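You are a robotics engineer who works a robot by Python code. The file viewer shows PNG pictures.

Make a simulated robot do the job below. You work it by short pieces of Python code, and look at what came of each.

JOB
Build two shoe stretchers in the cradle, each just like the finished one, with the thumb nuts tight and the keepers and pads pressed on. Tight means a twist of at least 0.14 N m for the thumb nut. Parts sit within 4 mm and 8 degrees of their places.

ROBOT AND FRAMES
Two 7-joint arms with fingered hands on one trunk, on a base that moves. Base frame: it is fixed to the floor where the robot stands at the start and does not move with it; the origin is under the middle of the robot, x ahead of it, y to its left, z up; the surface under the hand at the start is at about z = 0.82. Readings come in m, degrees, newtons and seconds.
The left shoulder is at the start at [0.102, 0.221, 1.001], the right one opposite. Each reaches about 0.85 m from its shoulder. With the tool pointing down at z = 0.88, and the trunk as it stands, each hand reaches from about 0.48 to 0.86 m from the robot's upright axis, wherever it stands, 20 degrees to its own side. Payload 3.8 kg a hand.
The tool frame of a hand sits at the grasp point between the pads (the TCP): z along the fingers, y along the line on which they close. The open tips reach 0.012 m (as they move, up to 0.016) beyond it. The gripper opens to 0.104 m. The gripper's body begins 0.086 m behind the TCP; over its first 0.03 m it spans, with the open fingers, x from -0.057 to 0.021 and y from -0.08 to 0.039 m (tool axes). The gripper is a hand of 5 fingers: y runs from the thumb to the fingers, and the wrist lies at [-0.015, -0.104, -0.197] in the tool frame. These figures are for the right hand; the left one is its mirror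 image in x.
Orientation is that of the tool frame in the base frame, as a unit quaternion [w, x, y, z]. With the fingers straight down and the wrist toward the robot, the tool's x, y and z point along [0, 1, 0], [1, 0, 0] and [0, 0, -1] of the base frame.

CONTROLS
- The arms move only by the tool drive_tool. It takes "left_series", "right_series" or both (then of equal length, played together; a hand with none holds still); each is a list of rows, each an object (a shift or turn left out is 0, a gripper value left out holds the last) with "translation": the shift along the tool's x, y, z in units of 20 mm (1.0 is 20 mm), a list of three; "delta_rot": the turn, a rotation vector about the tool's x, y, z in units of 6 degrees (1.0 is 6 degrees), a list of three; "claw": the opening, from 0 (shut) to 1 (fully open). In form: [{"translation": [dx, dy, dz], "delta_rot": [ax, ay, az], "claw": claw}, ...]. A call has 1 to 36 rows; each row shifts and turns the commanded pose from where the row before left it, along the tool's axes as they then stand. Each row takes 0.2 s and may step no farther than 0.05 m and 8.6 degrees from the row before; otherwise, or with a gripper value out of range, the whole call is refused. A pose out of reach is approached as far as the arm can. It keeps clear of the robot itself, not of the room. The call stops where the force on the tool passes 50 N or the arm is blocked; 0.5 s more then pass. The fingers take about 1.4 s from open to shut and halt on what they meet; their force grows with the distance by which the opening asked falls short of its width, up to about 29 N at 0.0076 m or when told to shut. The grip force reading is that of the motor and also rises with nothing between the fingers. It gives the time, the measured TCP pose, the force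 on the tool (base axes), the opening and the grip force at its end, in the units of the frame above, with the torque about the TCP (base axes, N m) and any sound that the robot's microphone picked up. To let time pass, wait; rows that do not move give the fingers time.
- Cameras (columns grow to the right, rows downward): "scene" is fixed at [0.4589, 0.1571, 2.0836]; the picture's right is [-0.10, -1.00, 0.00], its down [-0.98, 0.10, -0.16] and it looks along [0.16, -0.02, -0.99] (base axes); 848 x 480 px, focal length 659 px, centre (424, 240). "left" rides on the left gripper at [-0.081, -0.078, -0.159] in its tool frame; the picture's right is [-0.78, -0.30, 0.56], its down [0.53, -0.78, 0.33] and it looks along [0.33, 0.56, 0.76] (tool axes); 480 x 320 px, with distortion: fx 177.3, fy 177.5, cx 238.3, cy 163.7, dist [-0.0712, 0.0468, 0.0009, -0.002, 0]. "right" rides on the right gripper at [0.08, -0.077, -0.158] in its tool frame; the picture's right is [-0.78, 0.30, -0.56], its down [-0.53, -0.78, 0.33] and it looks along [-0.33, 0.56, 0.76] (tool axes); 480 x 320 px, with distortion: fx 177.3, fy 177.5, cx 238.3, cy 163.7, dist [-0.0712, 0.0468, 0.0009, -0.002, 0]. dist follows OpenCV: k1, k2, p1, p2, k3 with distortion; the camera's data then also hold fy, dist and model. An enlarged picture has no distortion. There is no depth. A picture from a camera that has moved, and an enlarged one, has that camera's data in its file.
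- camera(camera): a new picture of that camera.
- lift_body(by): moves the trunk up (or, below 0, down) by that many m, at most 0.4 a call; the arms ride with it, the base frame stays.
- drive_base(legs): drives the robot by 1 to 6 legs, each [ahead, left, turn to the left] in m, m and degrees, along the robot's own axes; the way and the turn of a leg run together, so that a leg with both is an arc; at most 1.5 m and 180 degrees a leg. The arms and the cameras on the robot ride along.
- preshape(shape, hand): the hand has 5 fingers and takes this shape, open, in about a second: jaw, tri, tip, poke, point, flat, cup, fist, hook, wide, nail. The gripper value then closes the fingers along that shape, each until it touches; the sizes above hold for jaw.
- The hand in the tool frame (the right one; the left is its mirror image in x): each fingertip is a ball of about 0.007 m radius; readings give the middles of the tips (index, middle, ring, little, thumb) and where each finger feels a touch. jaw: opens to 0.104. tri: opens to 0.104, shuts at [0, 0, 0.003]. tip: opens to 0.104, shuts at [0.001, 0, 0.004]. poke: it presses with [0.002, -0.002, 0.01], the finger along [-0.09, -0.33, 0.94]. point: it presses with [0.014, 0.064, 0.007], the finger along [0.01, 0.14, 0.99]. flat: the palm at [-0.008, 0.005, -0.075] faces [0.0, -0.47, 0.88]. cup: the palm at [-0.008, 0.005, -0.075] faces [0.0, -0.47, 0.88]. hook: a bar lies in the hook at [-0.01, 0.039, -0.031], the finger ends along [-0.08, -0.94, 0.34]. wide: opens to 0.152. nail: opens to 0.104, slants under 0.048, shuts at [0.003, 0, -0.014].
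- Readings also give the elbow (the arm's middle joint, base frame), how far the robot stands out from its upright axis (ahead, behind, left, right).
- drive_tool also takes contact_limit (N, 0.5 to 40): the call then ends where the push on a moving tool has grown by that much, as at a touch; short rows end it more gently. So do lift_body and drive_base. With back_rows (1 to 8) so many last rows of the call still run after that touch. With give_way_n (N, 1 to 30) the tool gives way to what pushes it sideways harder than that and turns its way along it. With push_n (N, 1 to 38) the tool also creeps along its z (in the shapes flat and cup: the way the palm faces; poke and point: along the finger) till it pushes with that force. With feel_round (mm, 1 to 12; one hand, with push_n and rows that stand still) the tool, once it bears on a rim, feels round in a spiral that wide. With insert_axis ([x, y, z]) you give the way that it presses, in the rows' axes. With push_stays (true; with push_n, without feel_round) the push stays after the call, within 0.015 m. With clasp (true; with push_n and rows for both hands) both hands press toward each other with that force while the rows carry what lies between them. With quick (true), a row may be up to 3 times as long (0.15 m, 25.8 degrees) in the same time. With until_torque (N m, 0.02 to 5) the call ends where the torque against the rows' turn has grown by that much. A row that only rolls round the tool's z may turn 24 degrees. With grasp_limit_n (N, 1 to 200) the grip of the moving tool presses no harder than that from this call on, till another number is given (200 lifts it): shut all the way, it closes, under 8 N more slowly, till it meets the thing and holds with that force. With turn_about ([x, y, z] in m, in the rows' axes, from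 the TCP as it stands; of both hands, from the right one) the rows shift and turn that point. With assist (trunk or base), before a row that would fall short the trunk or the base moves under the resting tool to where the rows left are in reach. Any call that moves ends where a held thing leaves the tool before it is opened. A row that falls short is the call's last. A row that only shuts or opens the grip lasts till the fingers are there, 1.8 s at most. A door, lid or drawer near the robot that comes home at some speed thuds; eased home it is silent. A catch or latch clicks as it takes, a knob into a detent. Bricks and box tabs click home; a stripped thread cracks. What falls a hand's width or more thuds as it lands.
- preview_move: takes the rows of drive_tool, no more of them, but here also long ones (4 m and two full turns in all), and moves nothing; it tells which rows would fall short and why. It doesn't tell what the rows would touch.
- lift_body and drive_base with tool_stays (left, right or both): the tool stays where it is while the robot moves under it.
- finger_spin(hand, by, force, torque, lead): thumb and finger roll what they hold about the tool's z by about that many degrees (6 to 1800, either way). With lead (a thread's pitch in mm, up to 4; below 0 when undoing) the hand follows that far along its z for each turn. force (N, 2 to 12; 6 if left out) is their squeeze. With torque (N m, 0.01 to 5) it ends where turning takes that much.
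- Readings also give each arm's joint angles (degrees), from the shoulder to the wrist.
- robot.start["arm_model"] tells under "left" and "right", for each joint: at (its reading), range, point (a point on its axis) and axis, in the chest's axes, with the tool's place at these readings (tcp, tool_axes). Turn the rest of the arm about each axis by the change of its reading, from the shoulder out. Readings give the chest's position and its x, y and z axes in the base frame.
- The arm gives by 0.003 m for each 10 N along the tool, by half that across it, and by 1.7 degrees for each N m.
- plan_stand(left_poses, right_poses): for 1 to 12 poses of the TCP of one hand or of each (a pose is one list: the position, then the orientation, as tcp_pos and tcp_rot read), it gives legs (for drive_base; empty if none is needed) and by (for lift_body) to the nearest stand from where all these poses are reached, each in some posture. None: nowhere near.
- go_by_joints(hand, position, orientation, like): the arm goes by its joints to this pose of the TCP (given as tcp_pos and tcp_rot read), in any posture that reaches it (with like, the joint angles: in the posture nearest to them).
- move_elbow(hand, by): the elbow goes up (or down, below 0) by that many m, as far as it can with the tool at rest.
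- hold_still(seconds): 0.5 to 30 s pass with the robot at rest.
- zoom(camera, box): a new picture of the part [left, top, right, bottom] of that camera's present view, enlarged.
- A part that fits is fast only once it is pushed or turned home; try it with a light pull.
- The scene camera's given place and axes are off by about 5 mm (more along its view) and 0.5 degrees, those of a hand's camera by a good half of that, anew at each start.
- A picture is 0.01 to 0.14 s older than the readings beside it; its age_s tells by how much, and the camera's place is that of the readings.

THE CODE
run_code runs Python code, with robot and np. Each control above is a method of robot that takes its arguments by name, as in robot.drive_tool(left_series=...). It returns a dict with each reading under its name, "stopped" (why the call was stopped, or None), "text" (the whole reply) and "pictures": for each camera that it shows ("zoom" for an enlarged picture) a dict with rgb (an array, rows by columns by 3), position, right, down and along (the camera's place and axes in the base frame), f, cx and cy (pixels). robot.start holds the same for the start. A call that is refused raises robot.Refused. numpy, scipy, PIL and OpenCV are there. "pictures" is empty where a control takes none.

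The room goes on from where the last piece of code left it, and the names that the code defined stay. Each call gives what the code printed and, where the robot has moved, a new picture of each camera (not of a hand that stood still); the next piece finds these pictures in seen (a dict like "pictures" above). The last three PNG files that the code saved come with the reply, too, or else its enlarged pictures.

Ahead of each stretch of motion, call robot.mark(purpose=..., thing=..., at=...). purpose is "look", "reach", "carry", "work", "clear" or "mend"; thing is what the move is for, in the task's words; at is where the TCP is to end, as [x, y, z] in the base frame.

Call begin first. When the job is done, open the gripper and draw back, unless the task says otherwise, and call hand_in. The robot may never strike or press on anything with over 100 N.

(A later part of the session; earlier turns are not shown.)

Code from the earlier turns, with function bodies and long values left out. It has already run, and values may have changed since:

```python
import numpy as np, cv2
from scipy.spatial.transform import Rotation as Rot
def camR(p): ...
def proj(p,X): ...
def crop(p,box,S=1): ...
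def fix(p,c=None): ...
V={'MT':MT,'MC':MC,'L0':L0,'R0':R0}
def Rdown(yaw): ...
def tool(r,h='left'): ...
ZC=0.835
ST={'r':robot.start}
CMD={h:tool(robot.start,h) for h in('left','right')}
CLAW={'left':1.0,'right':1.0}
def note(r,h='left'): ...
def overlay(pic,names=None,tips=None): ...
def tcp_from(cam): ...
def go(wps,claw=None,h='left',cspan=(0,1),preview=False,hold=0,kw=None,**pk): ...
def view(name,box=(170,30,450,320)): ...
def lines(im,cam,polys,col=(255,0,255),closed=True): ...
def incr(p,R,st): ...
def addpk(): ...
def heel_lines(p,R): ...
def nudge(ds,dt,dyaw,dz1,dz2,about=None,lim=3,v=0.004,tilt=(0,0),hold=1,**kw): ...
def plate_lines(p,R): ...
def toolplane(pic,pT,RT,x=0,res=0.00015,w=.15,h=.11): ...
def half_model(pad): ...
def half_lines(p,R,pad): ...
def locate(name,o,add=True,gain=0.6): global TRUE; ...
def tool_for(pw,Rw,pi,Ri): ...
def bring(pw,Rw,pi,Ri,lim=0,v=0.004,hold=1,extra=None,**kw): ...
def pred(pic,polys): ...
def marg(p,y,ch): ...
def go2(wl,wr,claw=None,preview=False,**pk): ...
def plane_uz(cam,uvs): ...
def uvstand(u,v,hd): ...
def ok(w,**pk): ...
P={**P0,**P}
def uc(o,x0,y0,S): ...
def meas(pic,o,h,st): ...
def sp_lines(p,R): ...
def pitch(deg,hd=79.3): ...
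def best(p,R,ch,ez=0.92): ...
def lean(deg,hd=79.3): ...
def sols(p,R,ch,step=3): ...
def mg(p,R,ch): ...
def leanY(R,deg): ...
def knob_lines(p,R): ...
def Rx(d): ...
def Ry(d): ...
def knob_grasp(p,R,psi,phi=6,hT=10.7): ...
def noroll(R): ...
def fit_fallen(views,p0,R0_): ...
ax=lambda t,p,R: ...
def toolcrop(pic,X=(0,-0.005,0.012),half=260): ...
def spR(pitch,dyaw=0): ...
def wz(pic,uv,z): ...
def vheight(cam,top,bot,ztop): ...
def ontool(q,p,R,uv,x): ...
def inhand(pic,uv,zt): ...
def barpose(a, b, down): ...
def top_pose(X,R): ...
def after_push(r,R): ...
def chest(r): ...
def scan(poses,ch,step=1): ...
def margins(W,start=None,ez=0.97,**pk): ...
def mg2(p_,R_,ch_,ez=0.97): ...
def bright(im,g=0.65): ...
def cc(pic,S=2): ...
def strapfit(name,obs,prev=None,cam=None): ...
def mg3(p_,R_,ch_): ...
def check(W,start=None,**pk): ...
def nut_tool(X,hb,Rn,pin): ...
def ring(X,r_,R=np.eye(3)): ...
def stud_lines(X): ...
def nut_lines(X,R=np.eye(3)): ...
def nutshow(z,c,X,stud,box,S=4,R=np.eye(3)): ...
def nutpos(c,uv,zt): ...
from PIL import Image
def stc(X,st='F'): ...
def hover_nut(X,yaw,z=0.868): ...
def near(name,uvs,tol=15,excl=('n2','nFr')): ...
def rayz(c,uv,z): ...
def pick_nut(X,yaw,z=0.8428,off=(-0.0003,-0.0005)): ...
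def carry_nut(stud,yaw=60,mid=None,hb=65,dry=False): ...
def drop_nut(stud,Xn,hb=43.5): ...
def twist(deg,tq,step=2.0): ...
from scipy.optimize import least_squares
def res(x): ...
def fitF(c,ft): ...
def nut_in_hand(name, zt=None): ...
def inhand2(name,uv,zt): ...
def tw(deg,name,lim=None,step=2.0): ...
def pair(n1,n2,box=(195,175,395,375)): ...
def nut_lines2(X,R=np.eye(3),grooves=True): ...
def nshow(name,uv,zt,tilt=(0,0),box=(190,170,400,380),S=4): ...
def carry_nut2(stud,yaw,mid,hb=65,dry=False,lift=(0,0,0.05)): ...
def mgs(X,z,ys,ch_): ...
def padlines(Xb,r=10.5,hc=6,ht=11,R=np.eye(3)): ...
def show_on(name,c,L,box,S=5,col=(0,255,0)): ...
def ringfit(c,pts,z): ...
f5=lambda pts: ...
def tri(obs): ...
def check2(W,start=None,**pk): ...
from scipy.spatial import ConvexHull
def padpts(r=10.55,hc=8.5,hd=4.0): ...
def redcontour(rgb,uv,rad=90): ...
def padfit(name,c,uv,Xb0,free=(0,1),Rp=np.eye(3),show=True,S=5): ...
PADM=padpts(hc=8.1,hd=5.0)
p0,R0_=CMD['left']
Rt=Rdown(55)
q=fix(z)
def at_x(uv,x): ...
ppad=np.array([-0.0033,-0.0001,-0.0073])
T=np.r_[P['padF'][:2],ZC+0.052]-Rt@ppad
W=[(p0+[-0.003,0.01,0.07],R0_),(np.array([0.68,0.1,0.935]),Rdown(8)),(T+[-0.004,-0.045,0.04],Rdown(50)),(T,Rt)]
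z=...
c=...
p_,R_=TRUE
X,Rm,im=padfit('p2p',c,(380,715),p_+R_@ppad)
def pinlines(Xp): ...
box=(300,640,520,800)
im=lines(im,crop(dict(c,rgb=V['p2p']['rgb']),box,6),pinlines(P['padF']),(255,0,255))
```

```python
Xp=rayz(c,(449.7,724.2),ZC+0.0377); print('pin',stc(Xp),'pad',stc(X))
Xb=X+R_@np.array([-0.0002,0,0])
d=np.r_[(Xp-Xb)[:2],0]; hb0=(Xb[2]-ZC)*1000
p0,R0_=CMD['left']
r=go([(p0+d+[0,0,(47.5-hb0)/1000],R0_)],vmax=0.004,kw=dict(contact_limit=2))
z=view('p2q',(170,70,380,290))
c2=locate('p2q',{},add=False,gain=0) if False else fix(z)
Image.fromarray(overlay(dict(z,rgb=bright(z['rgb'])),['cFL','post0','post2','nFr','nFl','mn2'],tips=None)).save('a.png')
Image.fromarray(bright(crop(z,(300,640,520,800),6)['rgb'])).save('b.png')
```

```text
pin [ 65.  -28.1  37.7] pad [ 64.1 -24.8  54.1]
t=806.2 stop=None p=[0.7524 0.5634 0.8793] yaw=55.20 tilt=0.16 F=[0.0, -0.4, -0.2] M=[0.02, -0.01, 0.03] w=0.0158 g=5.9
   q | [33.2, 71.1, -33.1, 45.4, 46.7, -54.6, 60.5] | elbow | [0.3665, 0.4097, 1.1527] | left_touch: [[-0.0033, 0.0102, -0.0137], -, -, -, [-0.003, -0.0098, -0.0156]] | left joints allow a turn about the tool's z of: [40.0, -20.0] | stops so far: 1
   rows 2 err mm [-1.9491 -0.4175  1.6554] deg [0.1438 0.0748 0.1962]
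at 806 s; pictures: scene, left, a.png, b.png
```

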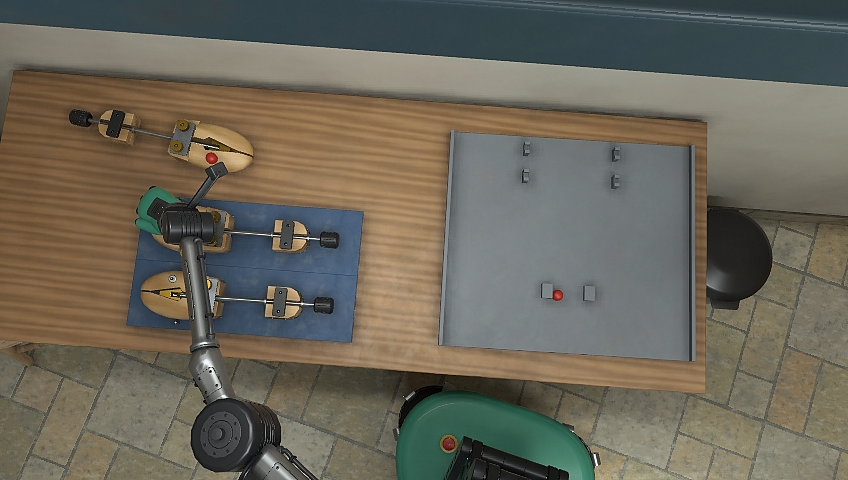

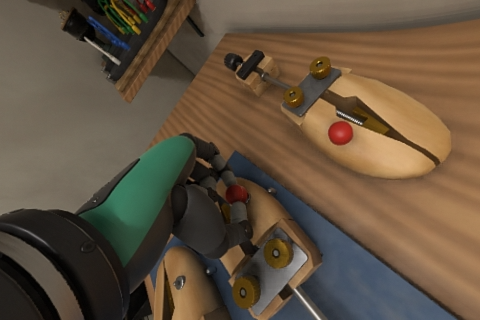

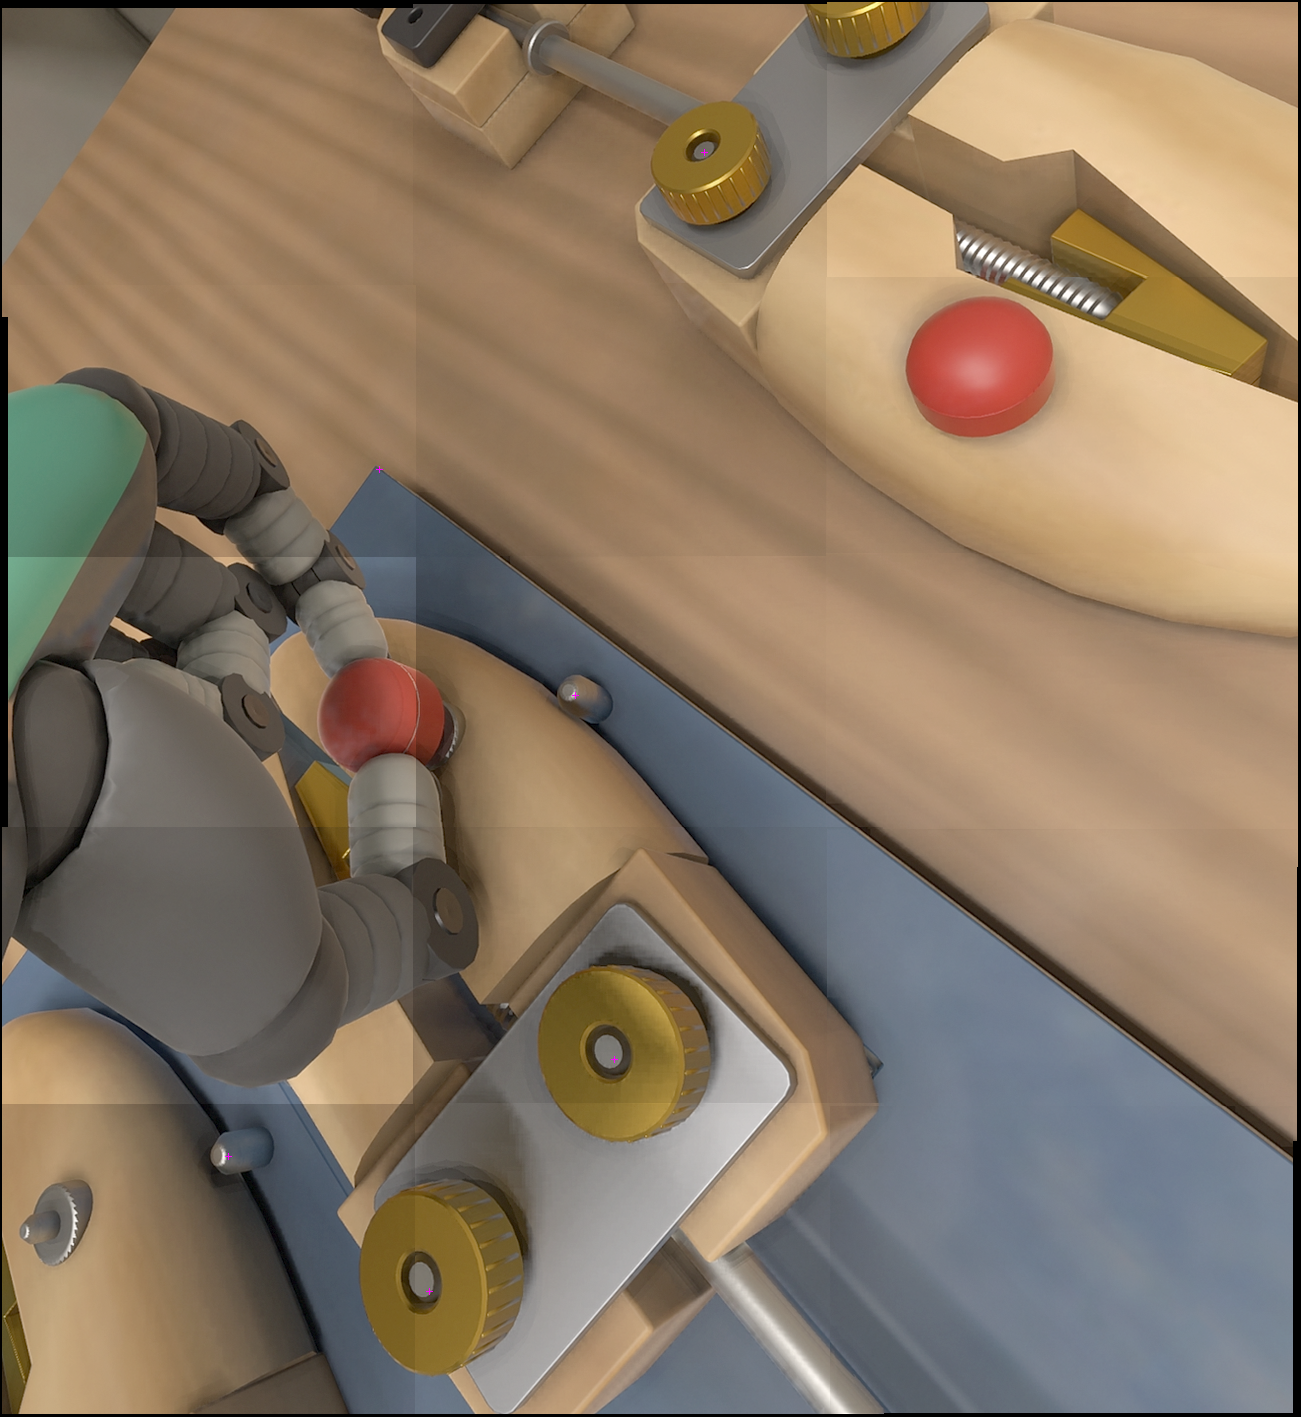

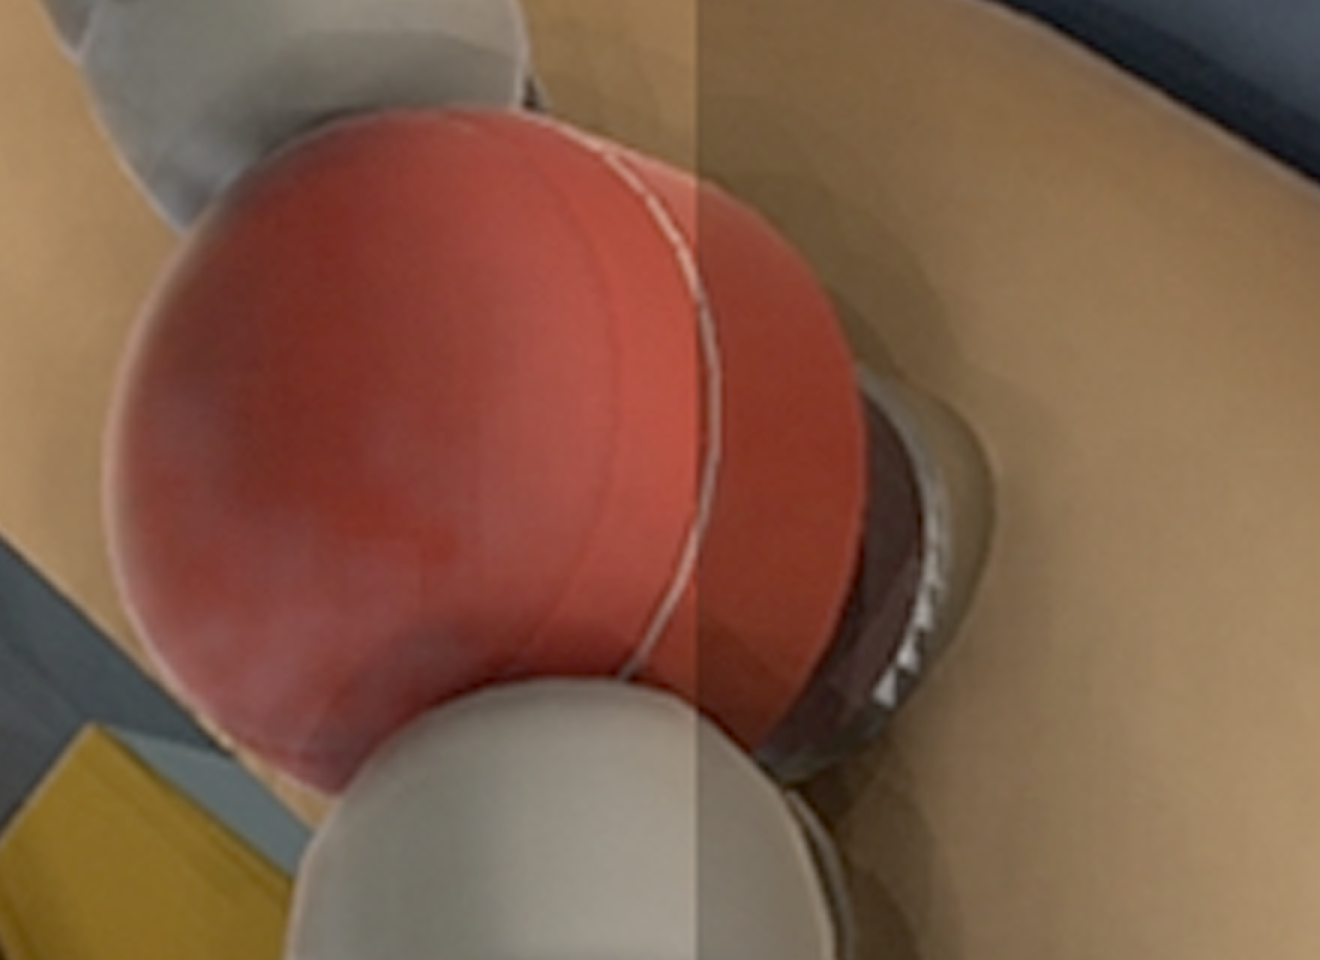

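```python
c2=locate('p2q',{'cFL':(377,466),'post0':(569,692),'post2':(219,1157),'mn2':(703,147),'nFr':(607,1051),'nFl':(420,1279)},add=False,gain=0)
p2_,R2_=TRUE; Xb2=p2_+R2_@(R_.T@(Xb-p_)); print('pad',stc(Xb2),'pin',stc(Xp))
d=np.r_[(Xp-Xb2)[:2],0]; print(d*1000); hb0=(Xb2[2]-ZC)*1000
if np.linalg.norm(d)<0.002:
    p0,R0_=CMD['left']
    r=go([(p0+d+[0,0,-0.001],R0_),(p0+d+[0,0,(37.5-hb0)/1000],R0_)],vmax=0.002,v0=0.002,vend=0.002,rad=0.001,kw=dict(contact_limit=2.5))
    z=view('p2r',(170,70,380,290))
    Image.fromarray(bright(crop(z,(300,640,520,800),6)['rgb'])).save('b.png'); print(stc(tool(r)[0]))
```

```text
pnp res [-1.0, -0.6, 2.1, -1.7, 1.4, -5.8, -1.0, 1.0, -0.5, 0.1, 0.1, 4.6] d [0.7317 1.7285 0.1792] [ 0.1371  0.0474 -0.2888]
  vision tcp [0.7515 0.5629 0.8799] yaw 55.11 minus cmd [-2.8055 -0.9082  2.2603] [ 0.272  -0.2331  0.1088] minus reading [-0.8564 -0.4907  0.6049]
pad [ 64.9 -28.5  47.7] pin [ 65.  -28.1  37.7]
[-0.3077  0.0935  0.    ]
t=808.2 stop=stopped in row 6 (left hand): the force on the tool changed by as much as was asked; the commanded pose now lies on the row's line, as far along as the tool got p=[0.751  0.5637 0.8733] yaw=55.20 tilt=0.16 F=[0.4, 0.3, 1.3] M=[-0.06, 0.01, -0.01] w=0.0159 g=6.2
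   q | [33.3, 70.2, -33.2, 44.3, 46.3, -53.9, 60.4] | elbow | [0.3681, 0.4072, 1.1512] | left_touch: [[-0.0028, 0.0101, -0.0145], -, -, -, [-0.0037, -0.0106, -0.015]] | left joints allow a turn about the tool's z of: [40.0, -20.0] | stops so far: 1 | stopped in row 6 (left hand): the force on the tool changed by as much as was asked; the commanded pose now lies on the row's line, as far along as the tool got
   rows 6 err mm [-3.0414 -0.211   5.8317] deg [0.1438 0.0748 0.1962]
[ 66.9 -24.2  33.8]
at 808 s; pictures: scene, left, b.png
```

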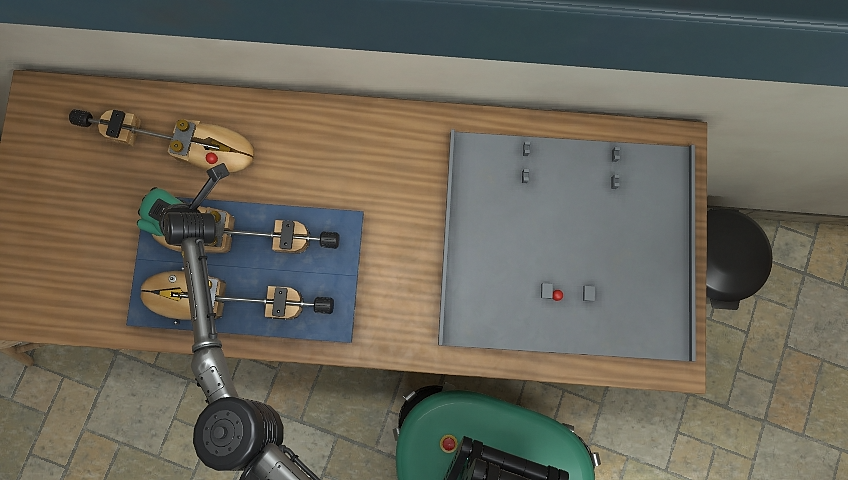

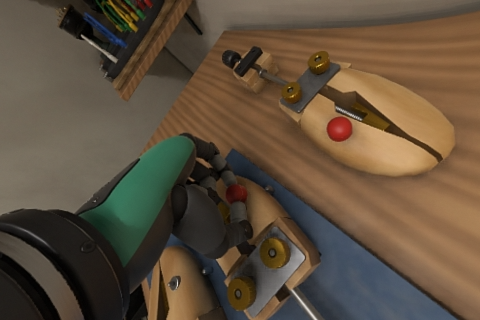

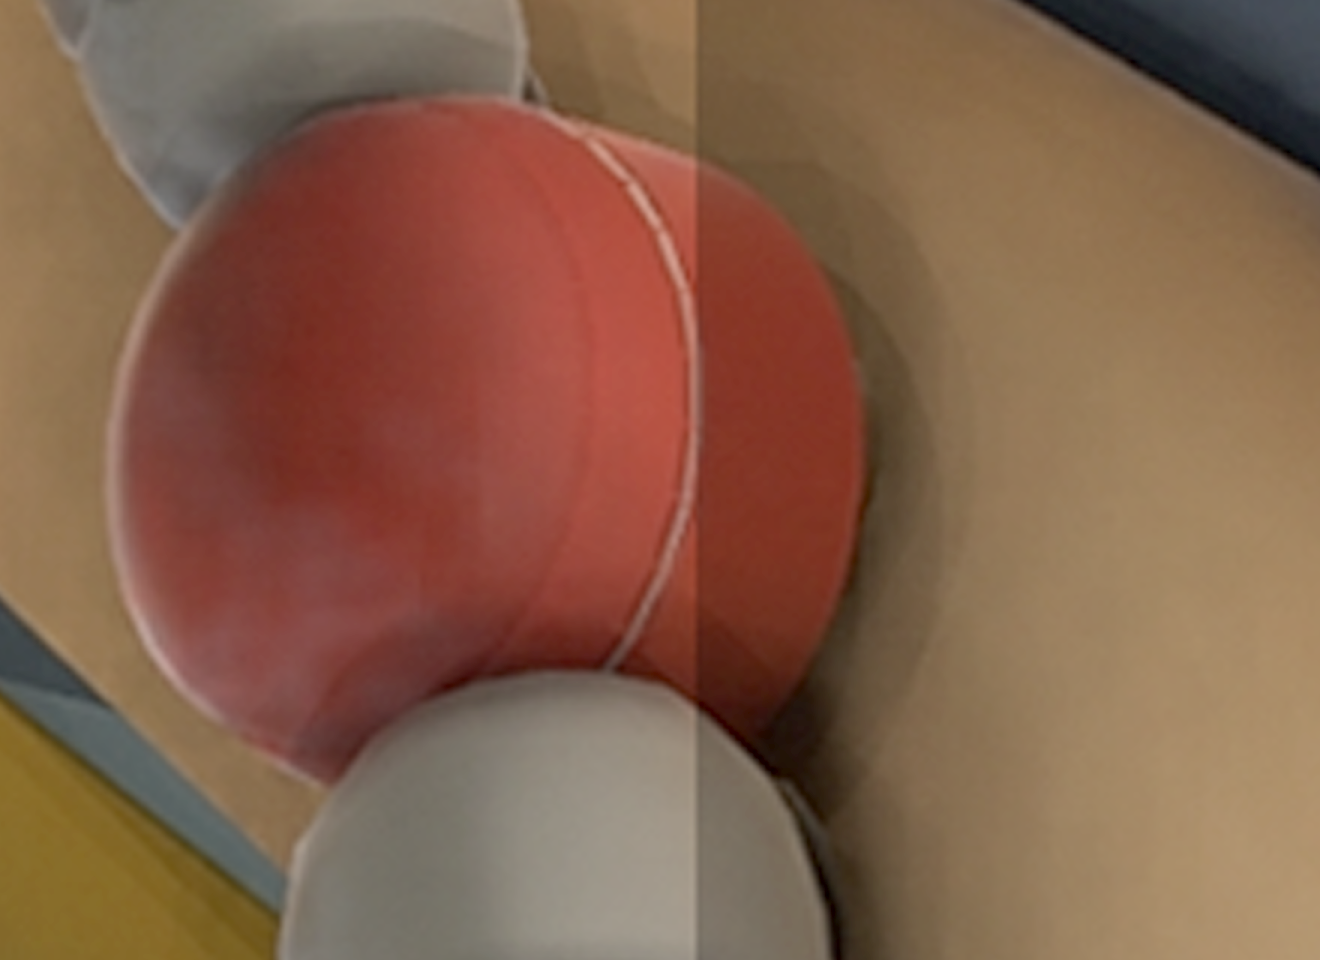

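```python
Rn=CMD['left'][1]
r=robot.drive_tool(left_series=[{'translation':[-0.0008/0.02,0,0]}]+[{}]*4,push_n=4); note(r); after_push(r,Rn); print(r['text'].split('stops so far')[1]); print(stc(tool(r)[0]))
z=view('p2s',(170,70,380,290))
Image.fromarray(bright(crop(z,(300,640,520,800),6)['rgb'])).save('b.png')
```

```text
t=809.3 stop=None p=[0.751  0.5636 0.873 ] yaw=55.20 tilt=0.11 F=[0.4, -0.3, 3.9] M=[-0.09, 0.11, 0.01] w=0.0161 g=5.8
   q | [33.5, 70.0, -33.1, 43.9, 46.3, -53.8, 60.1] | elbow | [0.3685, 0.4072, 1.151] | left_mean force: [0.15, -0.06, 3.69] | left_touch: [[-0.0032, 0.0102, -0.014], -, -, -, [-0.0031, -0.0141, -0.0134]] | right_mean force: [0.08, 0.3, 0.31] | left joints allow a turn about the tool's z of: [40.0, -20.0] | stops so far: 1
: 1
[ 66.8 -24.3  33.5]
at 810 s; pictures: scene, b.png
```

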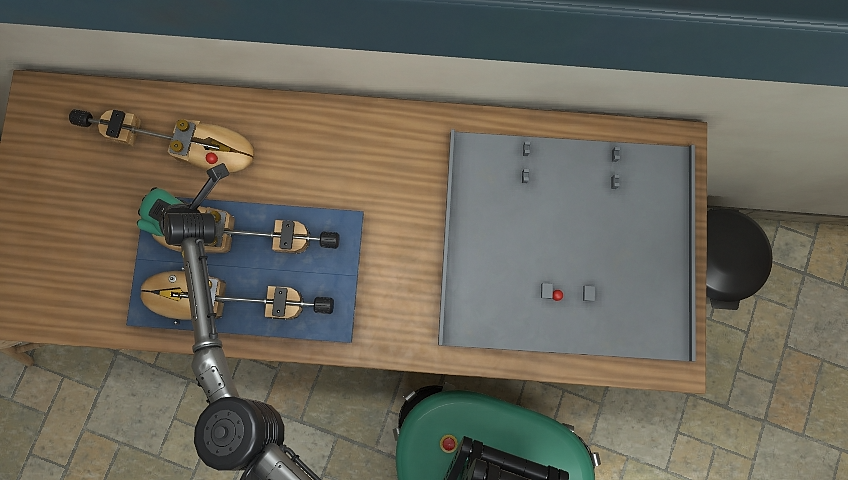

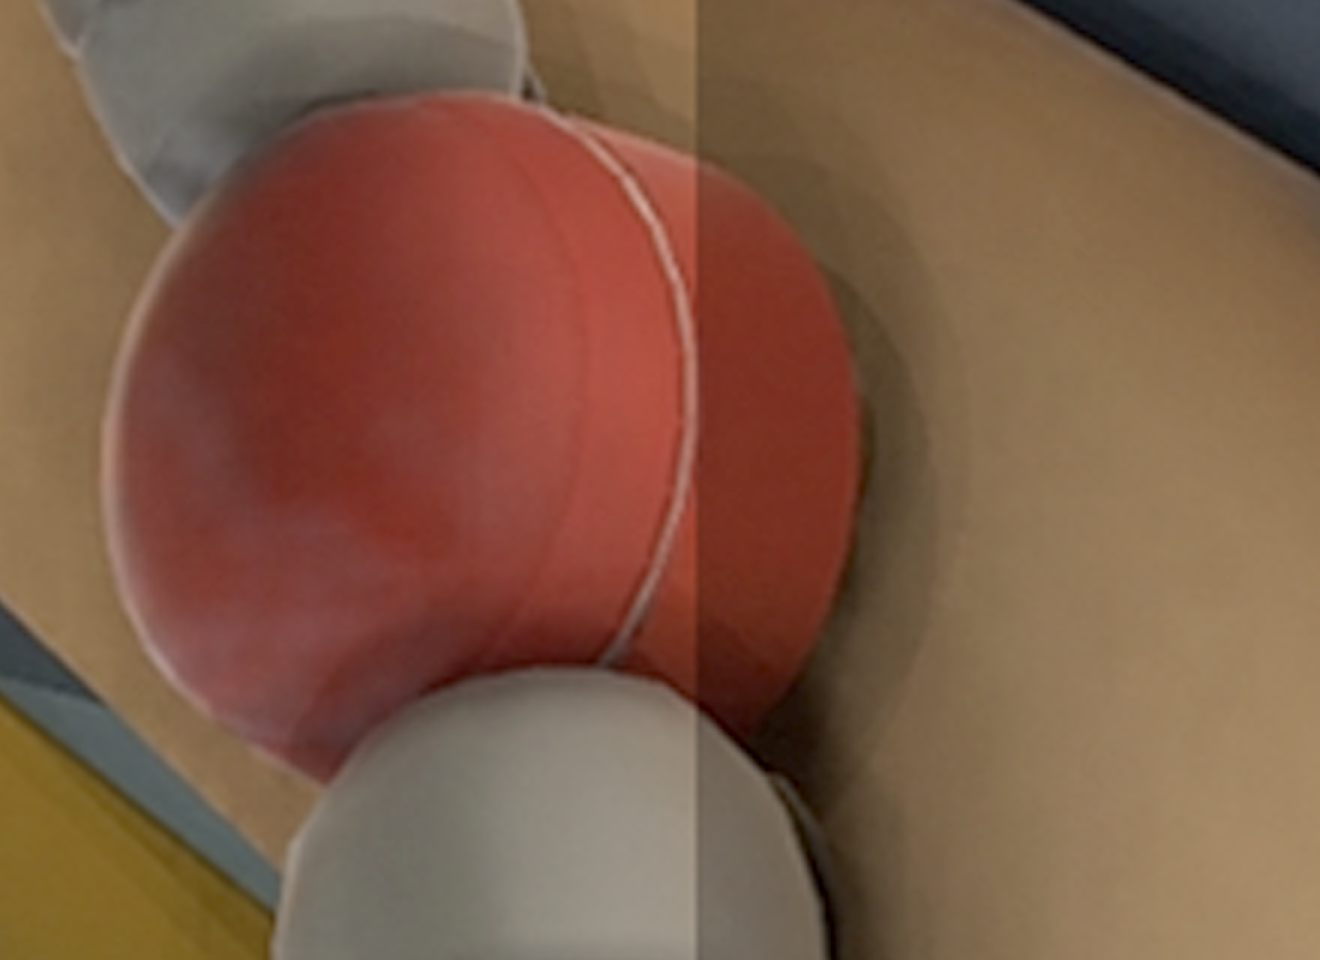

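```python
def ringdist(c,X,Rm,r,uvs):
    U=proj(c,X+np.c_[r*np.cos(ab),r*np.sin(ab),0*ab]/1000@Rm.T); h=ConvexHull(U); return (np.array(uvs)@h.equations[:,:2].T+h.equations[:,2]).max(1)
ab=np.linspace(0,2*np.pi,180,endpoint=False)
def padpose(c,sh,bt,sil,zt=-7.3,org=(300,640),S=6):
    f=lambda L:[(org[0]+u/S,org[1]+v/S) for u,v in L]; sh,bt,sil=f(sh),f(bt),f(sil)
    p_,R_=tcp_from(c)
    def pose(x): return p_+R_@x[:3]/1000, R_@Rot.from_rotvec(np.radians([x[3],x[4],0])).as_matrix()@np.diag([1,-1,-1])
    def res(x):
        X,Rm=pose(x); U=proj(c,X+PADM@Rm.T); h=ConvexHull(U)
        return np.r_[ringdist(c,X+Rm@[0,0,.0081],Rm,10.55,sh),ringdist(c,X,Rm,10.55,bt),(np.array(sil)@h.equations[:,:2].T+h.equations[:,2]).max(1),(x[2]-zt)/1.0]
    s=least_squares(res,[-3,0,zt,0,0],jac='3-point',diff_step=None); print(np.round(s.x,2),np.round(s.fun,1)); return pose(s.x)
q=fix(V['p2s'])
c3=locate('p2s',{},add=False,gain=0) if False else None
Image.fromarray(overlay(dict(V['p2s'],rgb=bright(V['p2s']['rgb'])),['cFL','post0','post2','nFr','nFl','mn2'],tips=None)).save('a.png')
sh=[(590,130),(630,180),(665,245),(688,320),(692,400),(686,490),(668,555),(640,620),(608,664)]
bt=[(740,188),(790,232),(830,295),(855,375),(860,450),(850,540),(825,620),(790,690)]
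sil=[(570,118),(690,155),(103,450),(115,370),(150,275),(108,550),(135,640),(200,715),(450,91),(350,105)]
Xq,Rq=padpose(q,sh,bt,sil)
```

```text
[ -4.98  -0.65 -11.1   -1.94  -1.68] [ 0.8 -0.2 -0.5 -0.5 -1.1 -0.5 -0.5 -0.4 -1.  -0.1  0.9  1.5  1.7  1.4  1.3  1.2  1.4 -0.9  0.2  1.7  1.9  2.   1.2  0.7 -2.1 -1.7 -1.1 -3.8]
at 810 s; pictures: a.png
```

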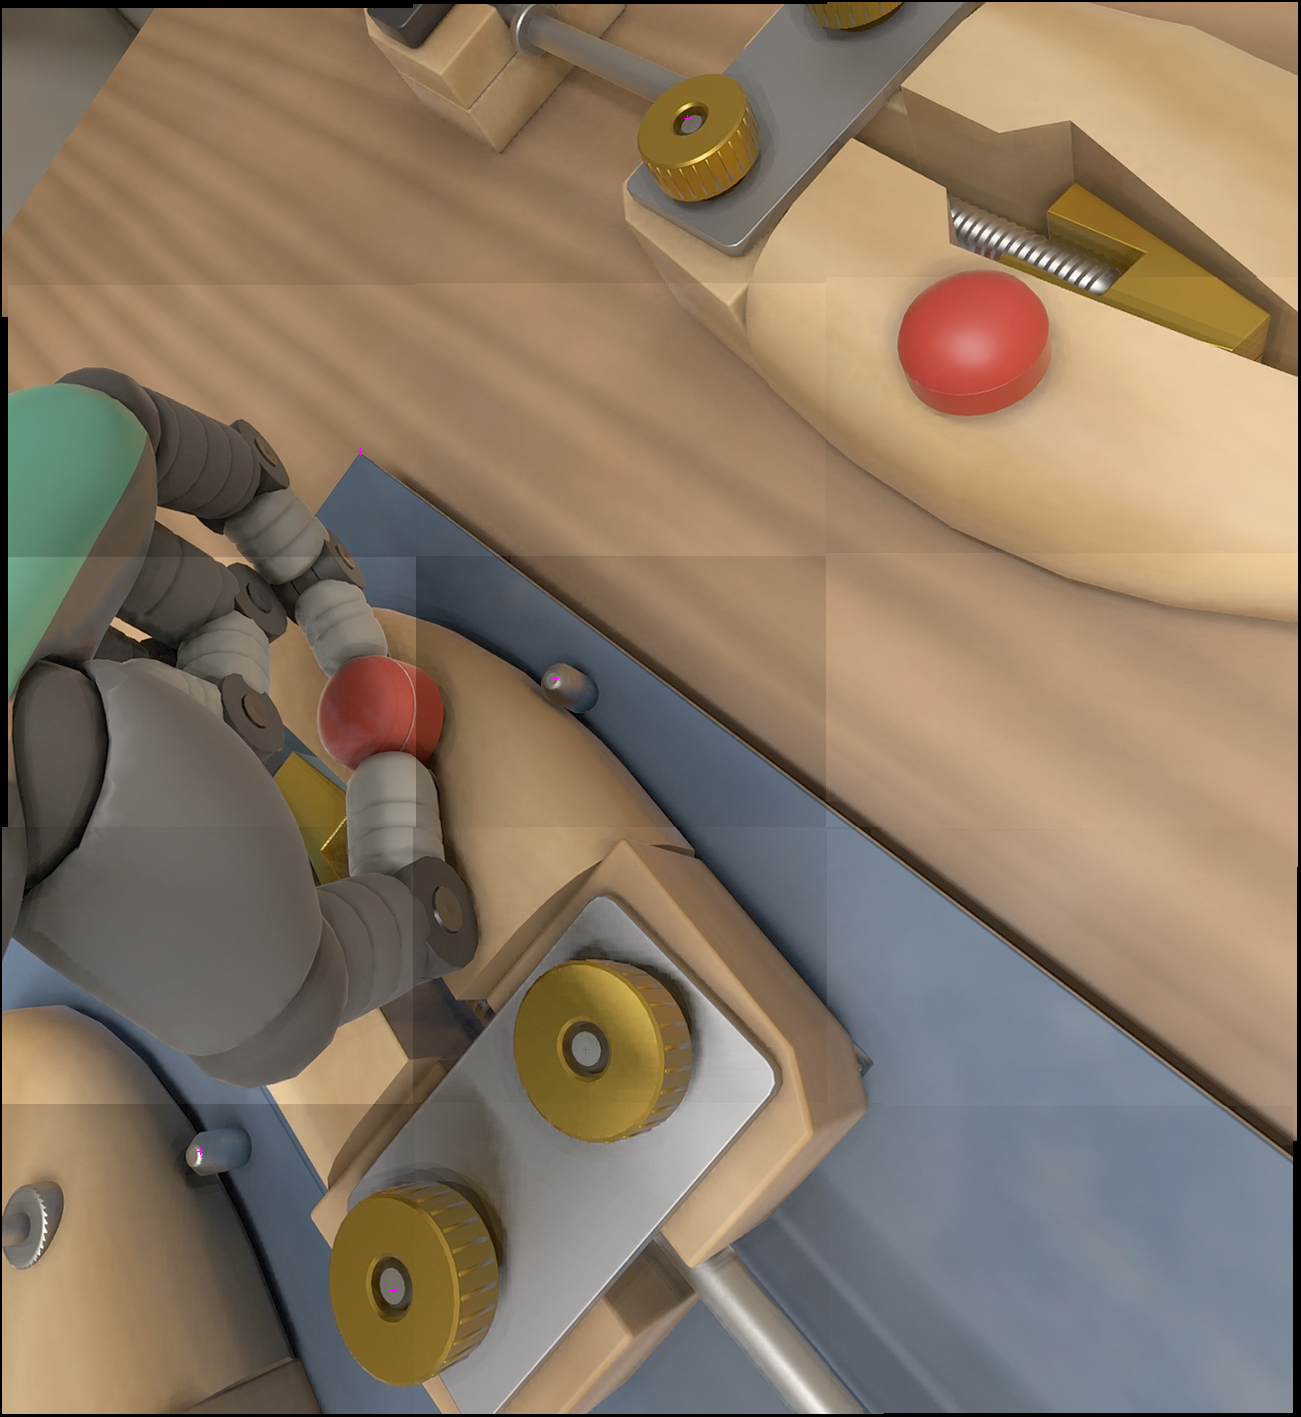

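```python
p0,R0_=CMD['left']
robot.mark(purpose='clear', thing='pad', at=list(map(float,p0+[0,0,0.003])))
r=go([(p0+[0,0,0.0015],R0_)],claw=0.27,hold=3)
z=view('p2t',(170,70,380,290))
Image.fromarray(bright(crop(z,(300,640,520,800),6)['rgb'])).save('b.png')
```

```text
t=811.0 stop=None p=[0.7512 0.5652 0.8752] yaw=55.20 tilt=0.11 F=[0.8, 2.5, 3.3] M=[-0.13, 0.06, 0.0] w=0.0301 g=0.0
   q | [33.4, 70.2, -33.1, 44.2, 46.4, -54.0, 60.1] | elbow | [0.3715, 0.405, 1.1517] | left_mean force: [0.7, 0.64, 2.66] | left_touch: [-, -, -, -, [-0.0015, -0.0268, -0.0091]] | right_mean force: [0.21, 0.07, -0.31] | left joints allow a turn about the tool's z of: [40.0, -20.0] | stops so far: 1
   rows 4 err mm [0.256 1.558 1.792] deg [ 0.1093 -0.0345  0.1962]
at 811 s; pictures: scene, left, b.png
```

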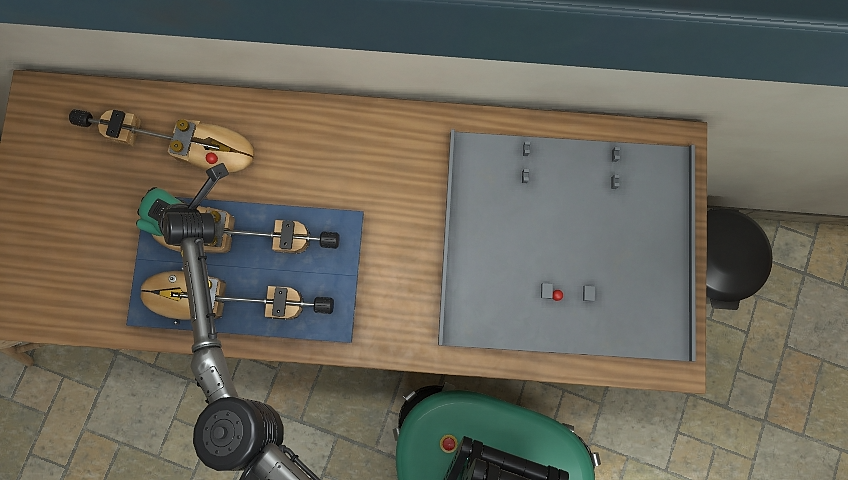

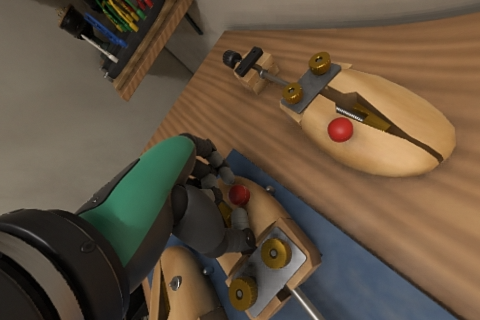

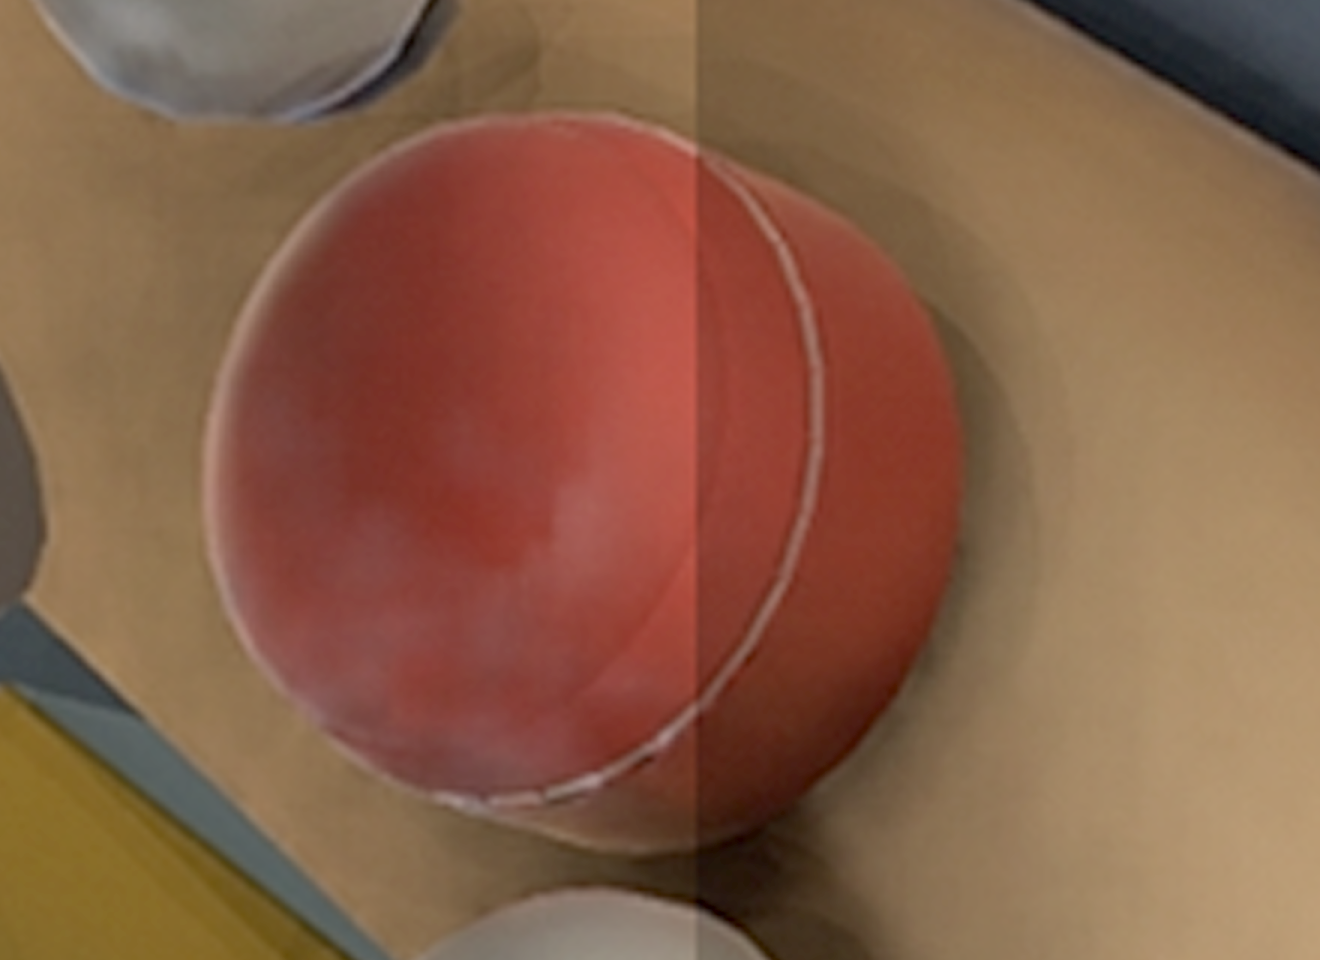

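```python
z=V['p2t']
Image.fromarray(overlay(dict(z,rgb=bright(z['rgb'])),['cFL','post0','post2','nFr','nFl','mn2'],tips=None)).save('a.png')
q=fix(z)
sh=[(740,190),(785,260),(812,340),(818,420),(808,510),(780,590),(735,670),(660,745),(590,783),(500,802)]
bt=[(850,230),(910,290),(948,370),(963,460),(952,560),(915,655),(860,745),(780,815),(680,853)]
sil=[(205,480),(225,360),(280,255),(370,165),(480,120),(580,114),(230,620),(300,705),(400,778)]
Xq,Rq=padpose(q,sh,bt,sil,zt=-4); print(stc(Xq))
f=lambda L:[(300+u/6,640+v/6) for u,v in L]
for hb in (37.7,39,40,41): 
    c_,r_,_=ringfit(q,f(bt),ZC+hb/1000); c2_,r2_,_=ringfit(q,f(sh),ZC+(hb+8.1)/1000); print(hb,stc(np.r_[c_,ZC]),round(r_,2),stc(np.r_[c2_,ZC]),round(r2_,2))
print('pin',stc(Xp))
```

```text
[-5.28 -0.48 -6.21 -0.91  2.54] [-1.  -1.1 -0.8 -0.8 -0.4 -0.3  0.1  0.1 -0.3 -0.9 -0.5  0.7  1.3  1.6  1.4  0.9  1.5  1.7  1.2  2.   2.4  1.9  1.  -1.  -1.9  0.8 -2.8 -2.7 -2.2]
[ 64.1 -28.5  40. ]
37.7 [ 64.8 -28.2  -0. ] 10.51 [ 64.8 -28.4  -0. ] 10.32
39 [ 64.  -28.5  -0. ] 10.42 [ 63.9 -28.7  -0. ] 10.23
40 [ 63.3 -28.8  -0. ] 10.35 [ 63.2 -29.   -0. ] 10.16
41 [ 62.7 -29.   -0. ] 10.28 [ 62.5 -29.3  -0. ] 10.09
pin [ 65.  -28.1  37.7]
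at 811 s; pictures: a.png
```

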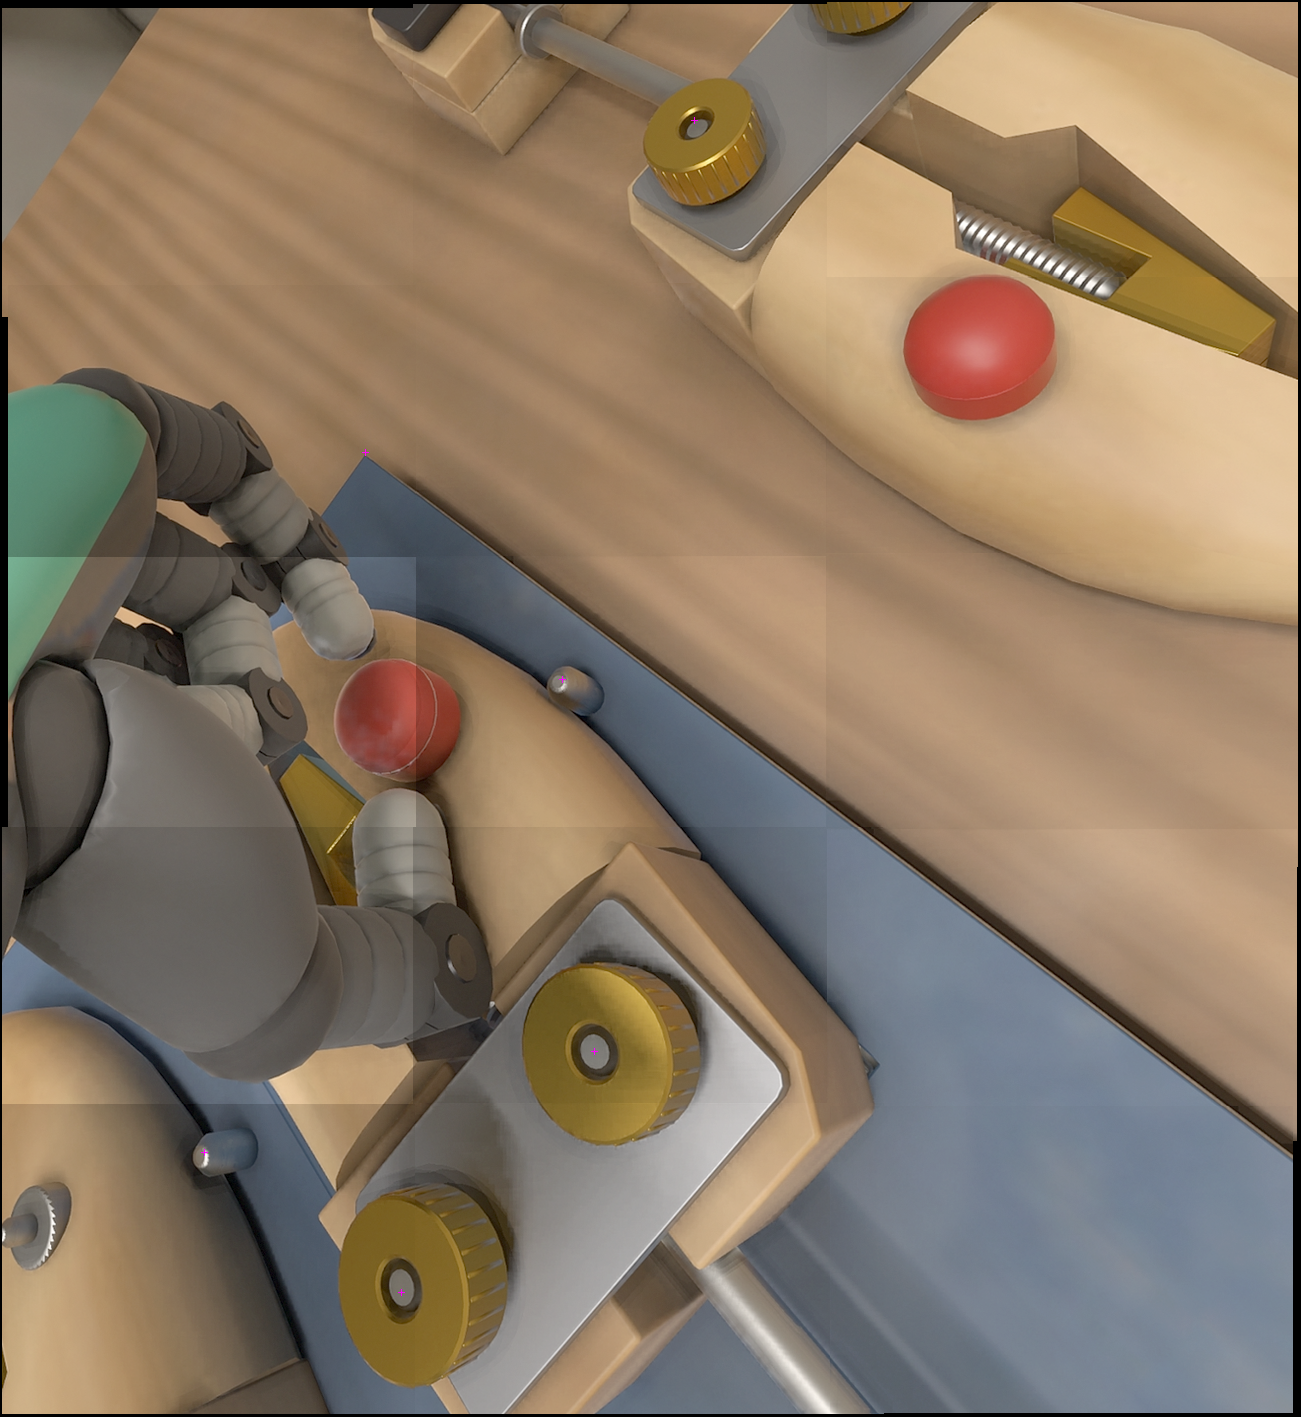

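```python
p_,R_=tcp_from(q); c_,_,_=ringfit(q,f(bt),ZC+0.0387); Xa=np.r_[c_,ZC+0.0517]; xt=R_.T@(Xa-p_); print(xt*1000)
r=ST['r']; after_push(r,CMD['left'][1]); p0,R0_=CMD['left']
pp=np.array([-0.0043,-0.0008,-0.0095])
hov=p0+R0_@(xt-pp)+[0,0,0.008]
robot.mark(purpose='reach', thing='pad', at=list(map(float,hov-[0,0,0.008])))
r=go([(hov,R0_)],vmax=0.008)
r=robot.drive_tool(left_series=[{'claw':0.0},{}],grasp_limit_n=20); CLAW['left']=0; note(r); print(r['left_fingertips'][0],r['left_fingertips'][4])
z=view('p2u',(170,70,380,290)); q=fix(z); p_,R_=tcp_from(q)
im=overlay(dict(z,rgb=bright(z['rgb'])),['cFL','post0','post2','nFr','nFl','mn2'],tips=None)
Image.fromarray(im).save('a.png')
print(R_.T@(Xa-p_)*1000, R_.T@(Xa-tool(r)[0])*1000)
```

```text
[ -5.1405  -0.3525 -17.8562]
t=812.0 stop=None p=[0.7516 0.5633 0.8891] yaw=54.98 tilt=0.34 F=[-0.6, 0.0, 0.7] M=[-0.01, -0.05, 0.01] w=0.0287 g=0.1
   q | [33.2, 71.9, -32.5, 46.6, 46.8, -55.7, 60.4] | elbow | [0.3684, 0.4112, 1.1585] | left joints allow a turn about the tool's z of: [50.0, -30.0] | stops so far: 1
   rows 3 err mm [-0.4332 -1.4345 -1.5322] deg [ 0.3277 -0.1033 -0.0224]
t=813.9 stop=None p=[0.7517 0.5633 0.8888] yaw=54.98 tilt=0.26 F=[0.6, 0.0, 0.9] M=[0.0, -0.02, -0.03] w=0.0002 g=19.8
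   q | [33.2, 71.8, -32.5, 46.5, 46.8, -55.7, 60.4] | elbow | [0.3684, 0.4112, 1.1585] | left_mean force: [0.13, 0.02, 0.01] | right_mean force: [-0.01, 0.05, -0.11] | left joints allow a turn about the tool's z of: [50.0, -30.0] | stops so far: 1
[-0.0039, 0.0044, -0.014] [-0.0027, -0.0072, -0.015]
[-4.2333  0.6332 -1.2097] [-4.1082 -0.7845 -2.4487]
at 814 s; pictures: scene, left, a.png
```

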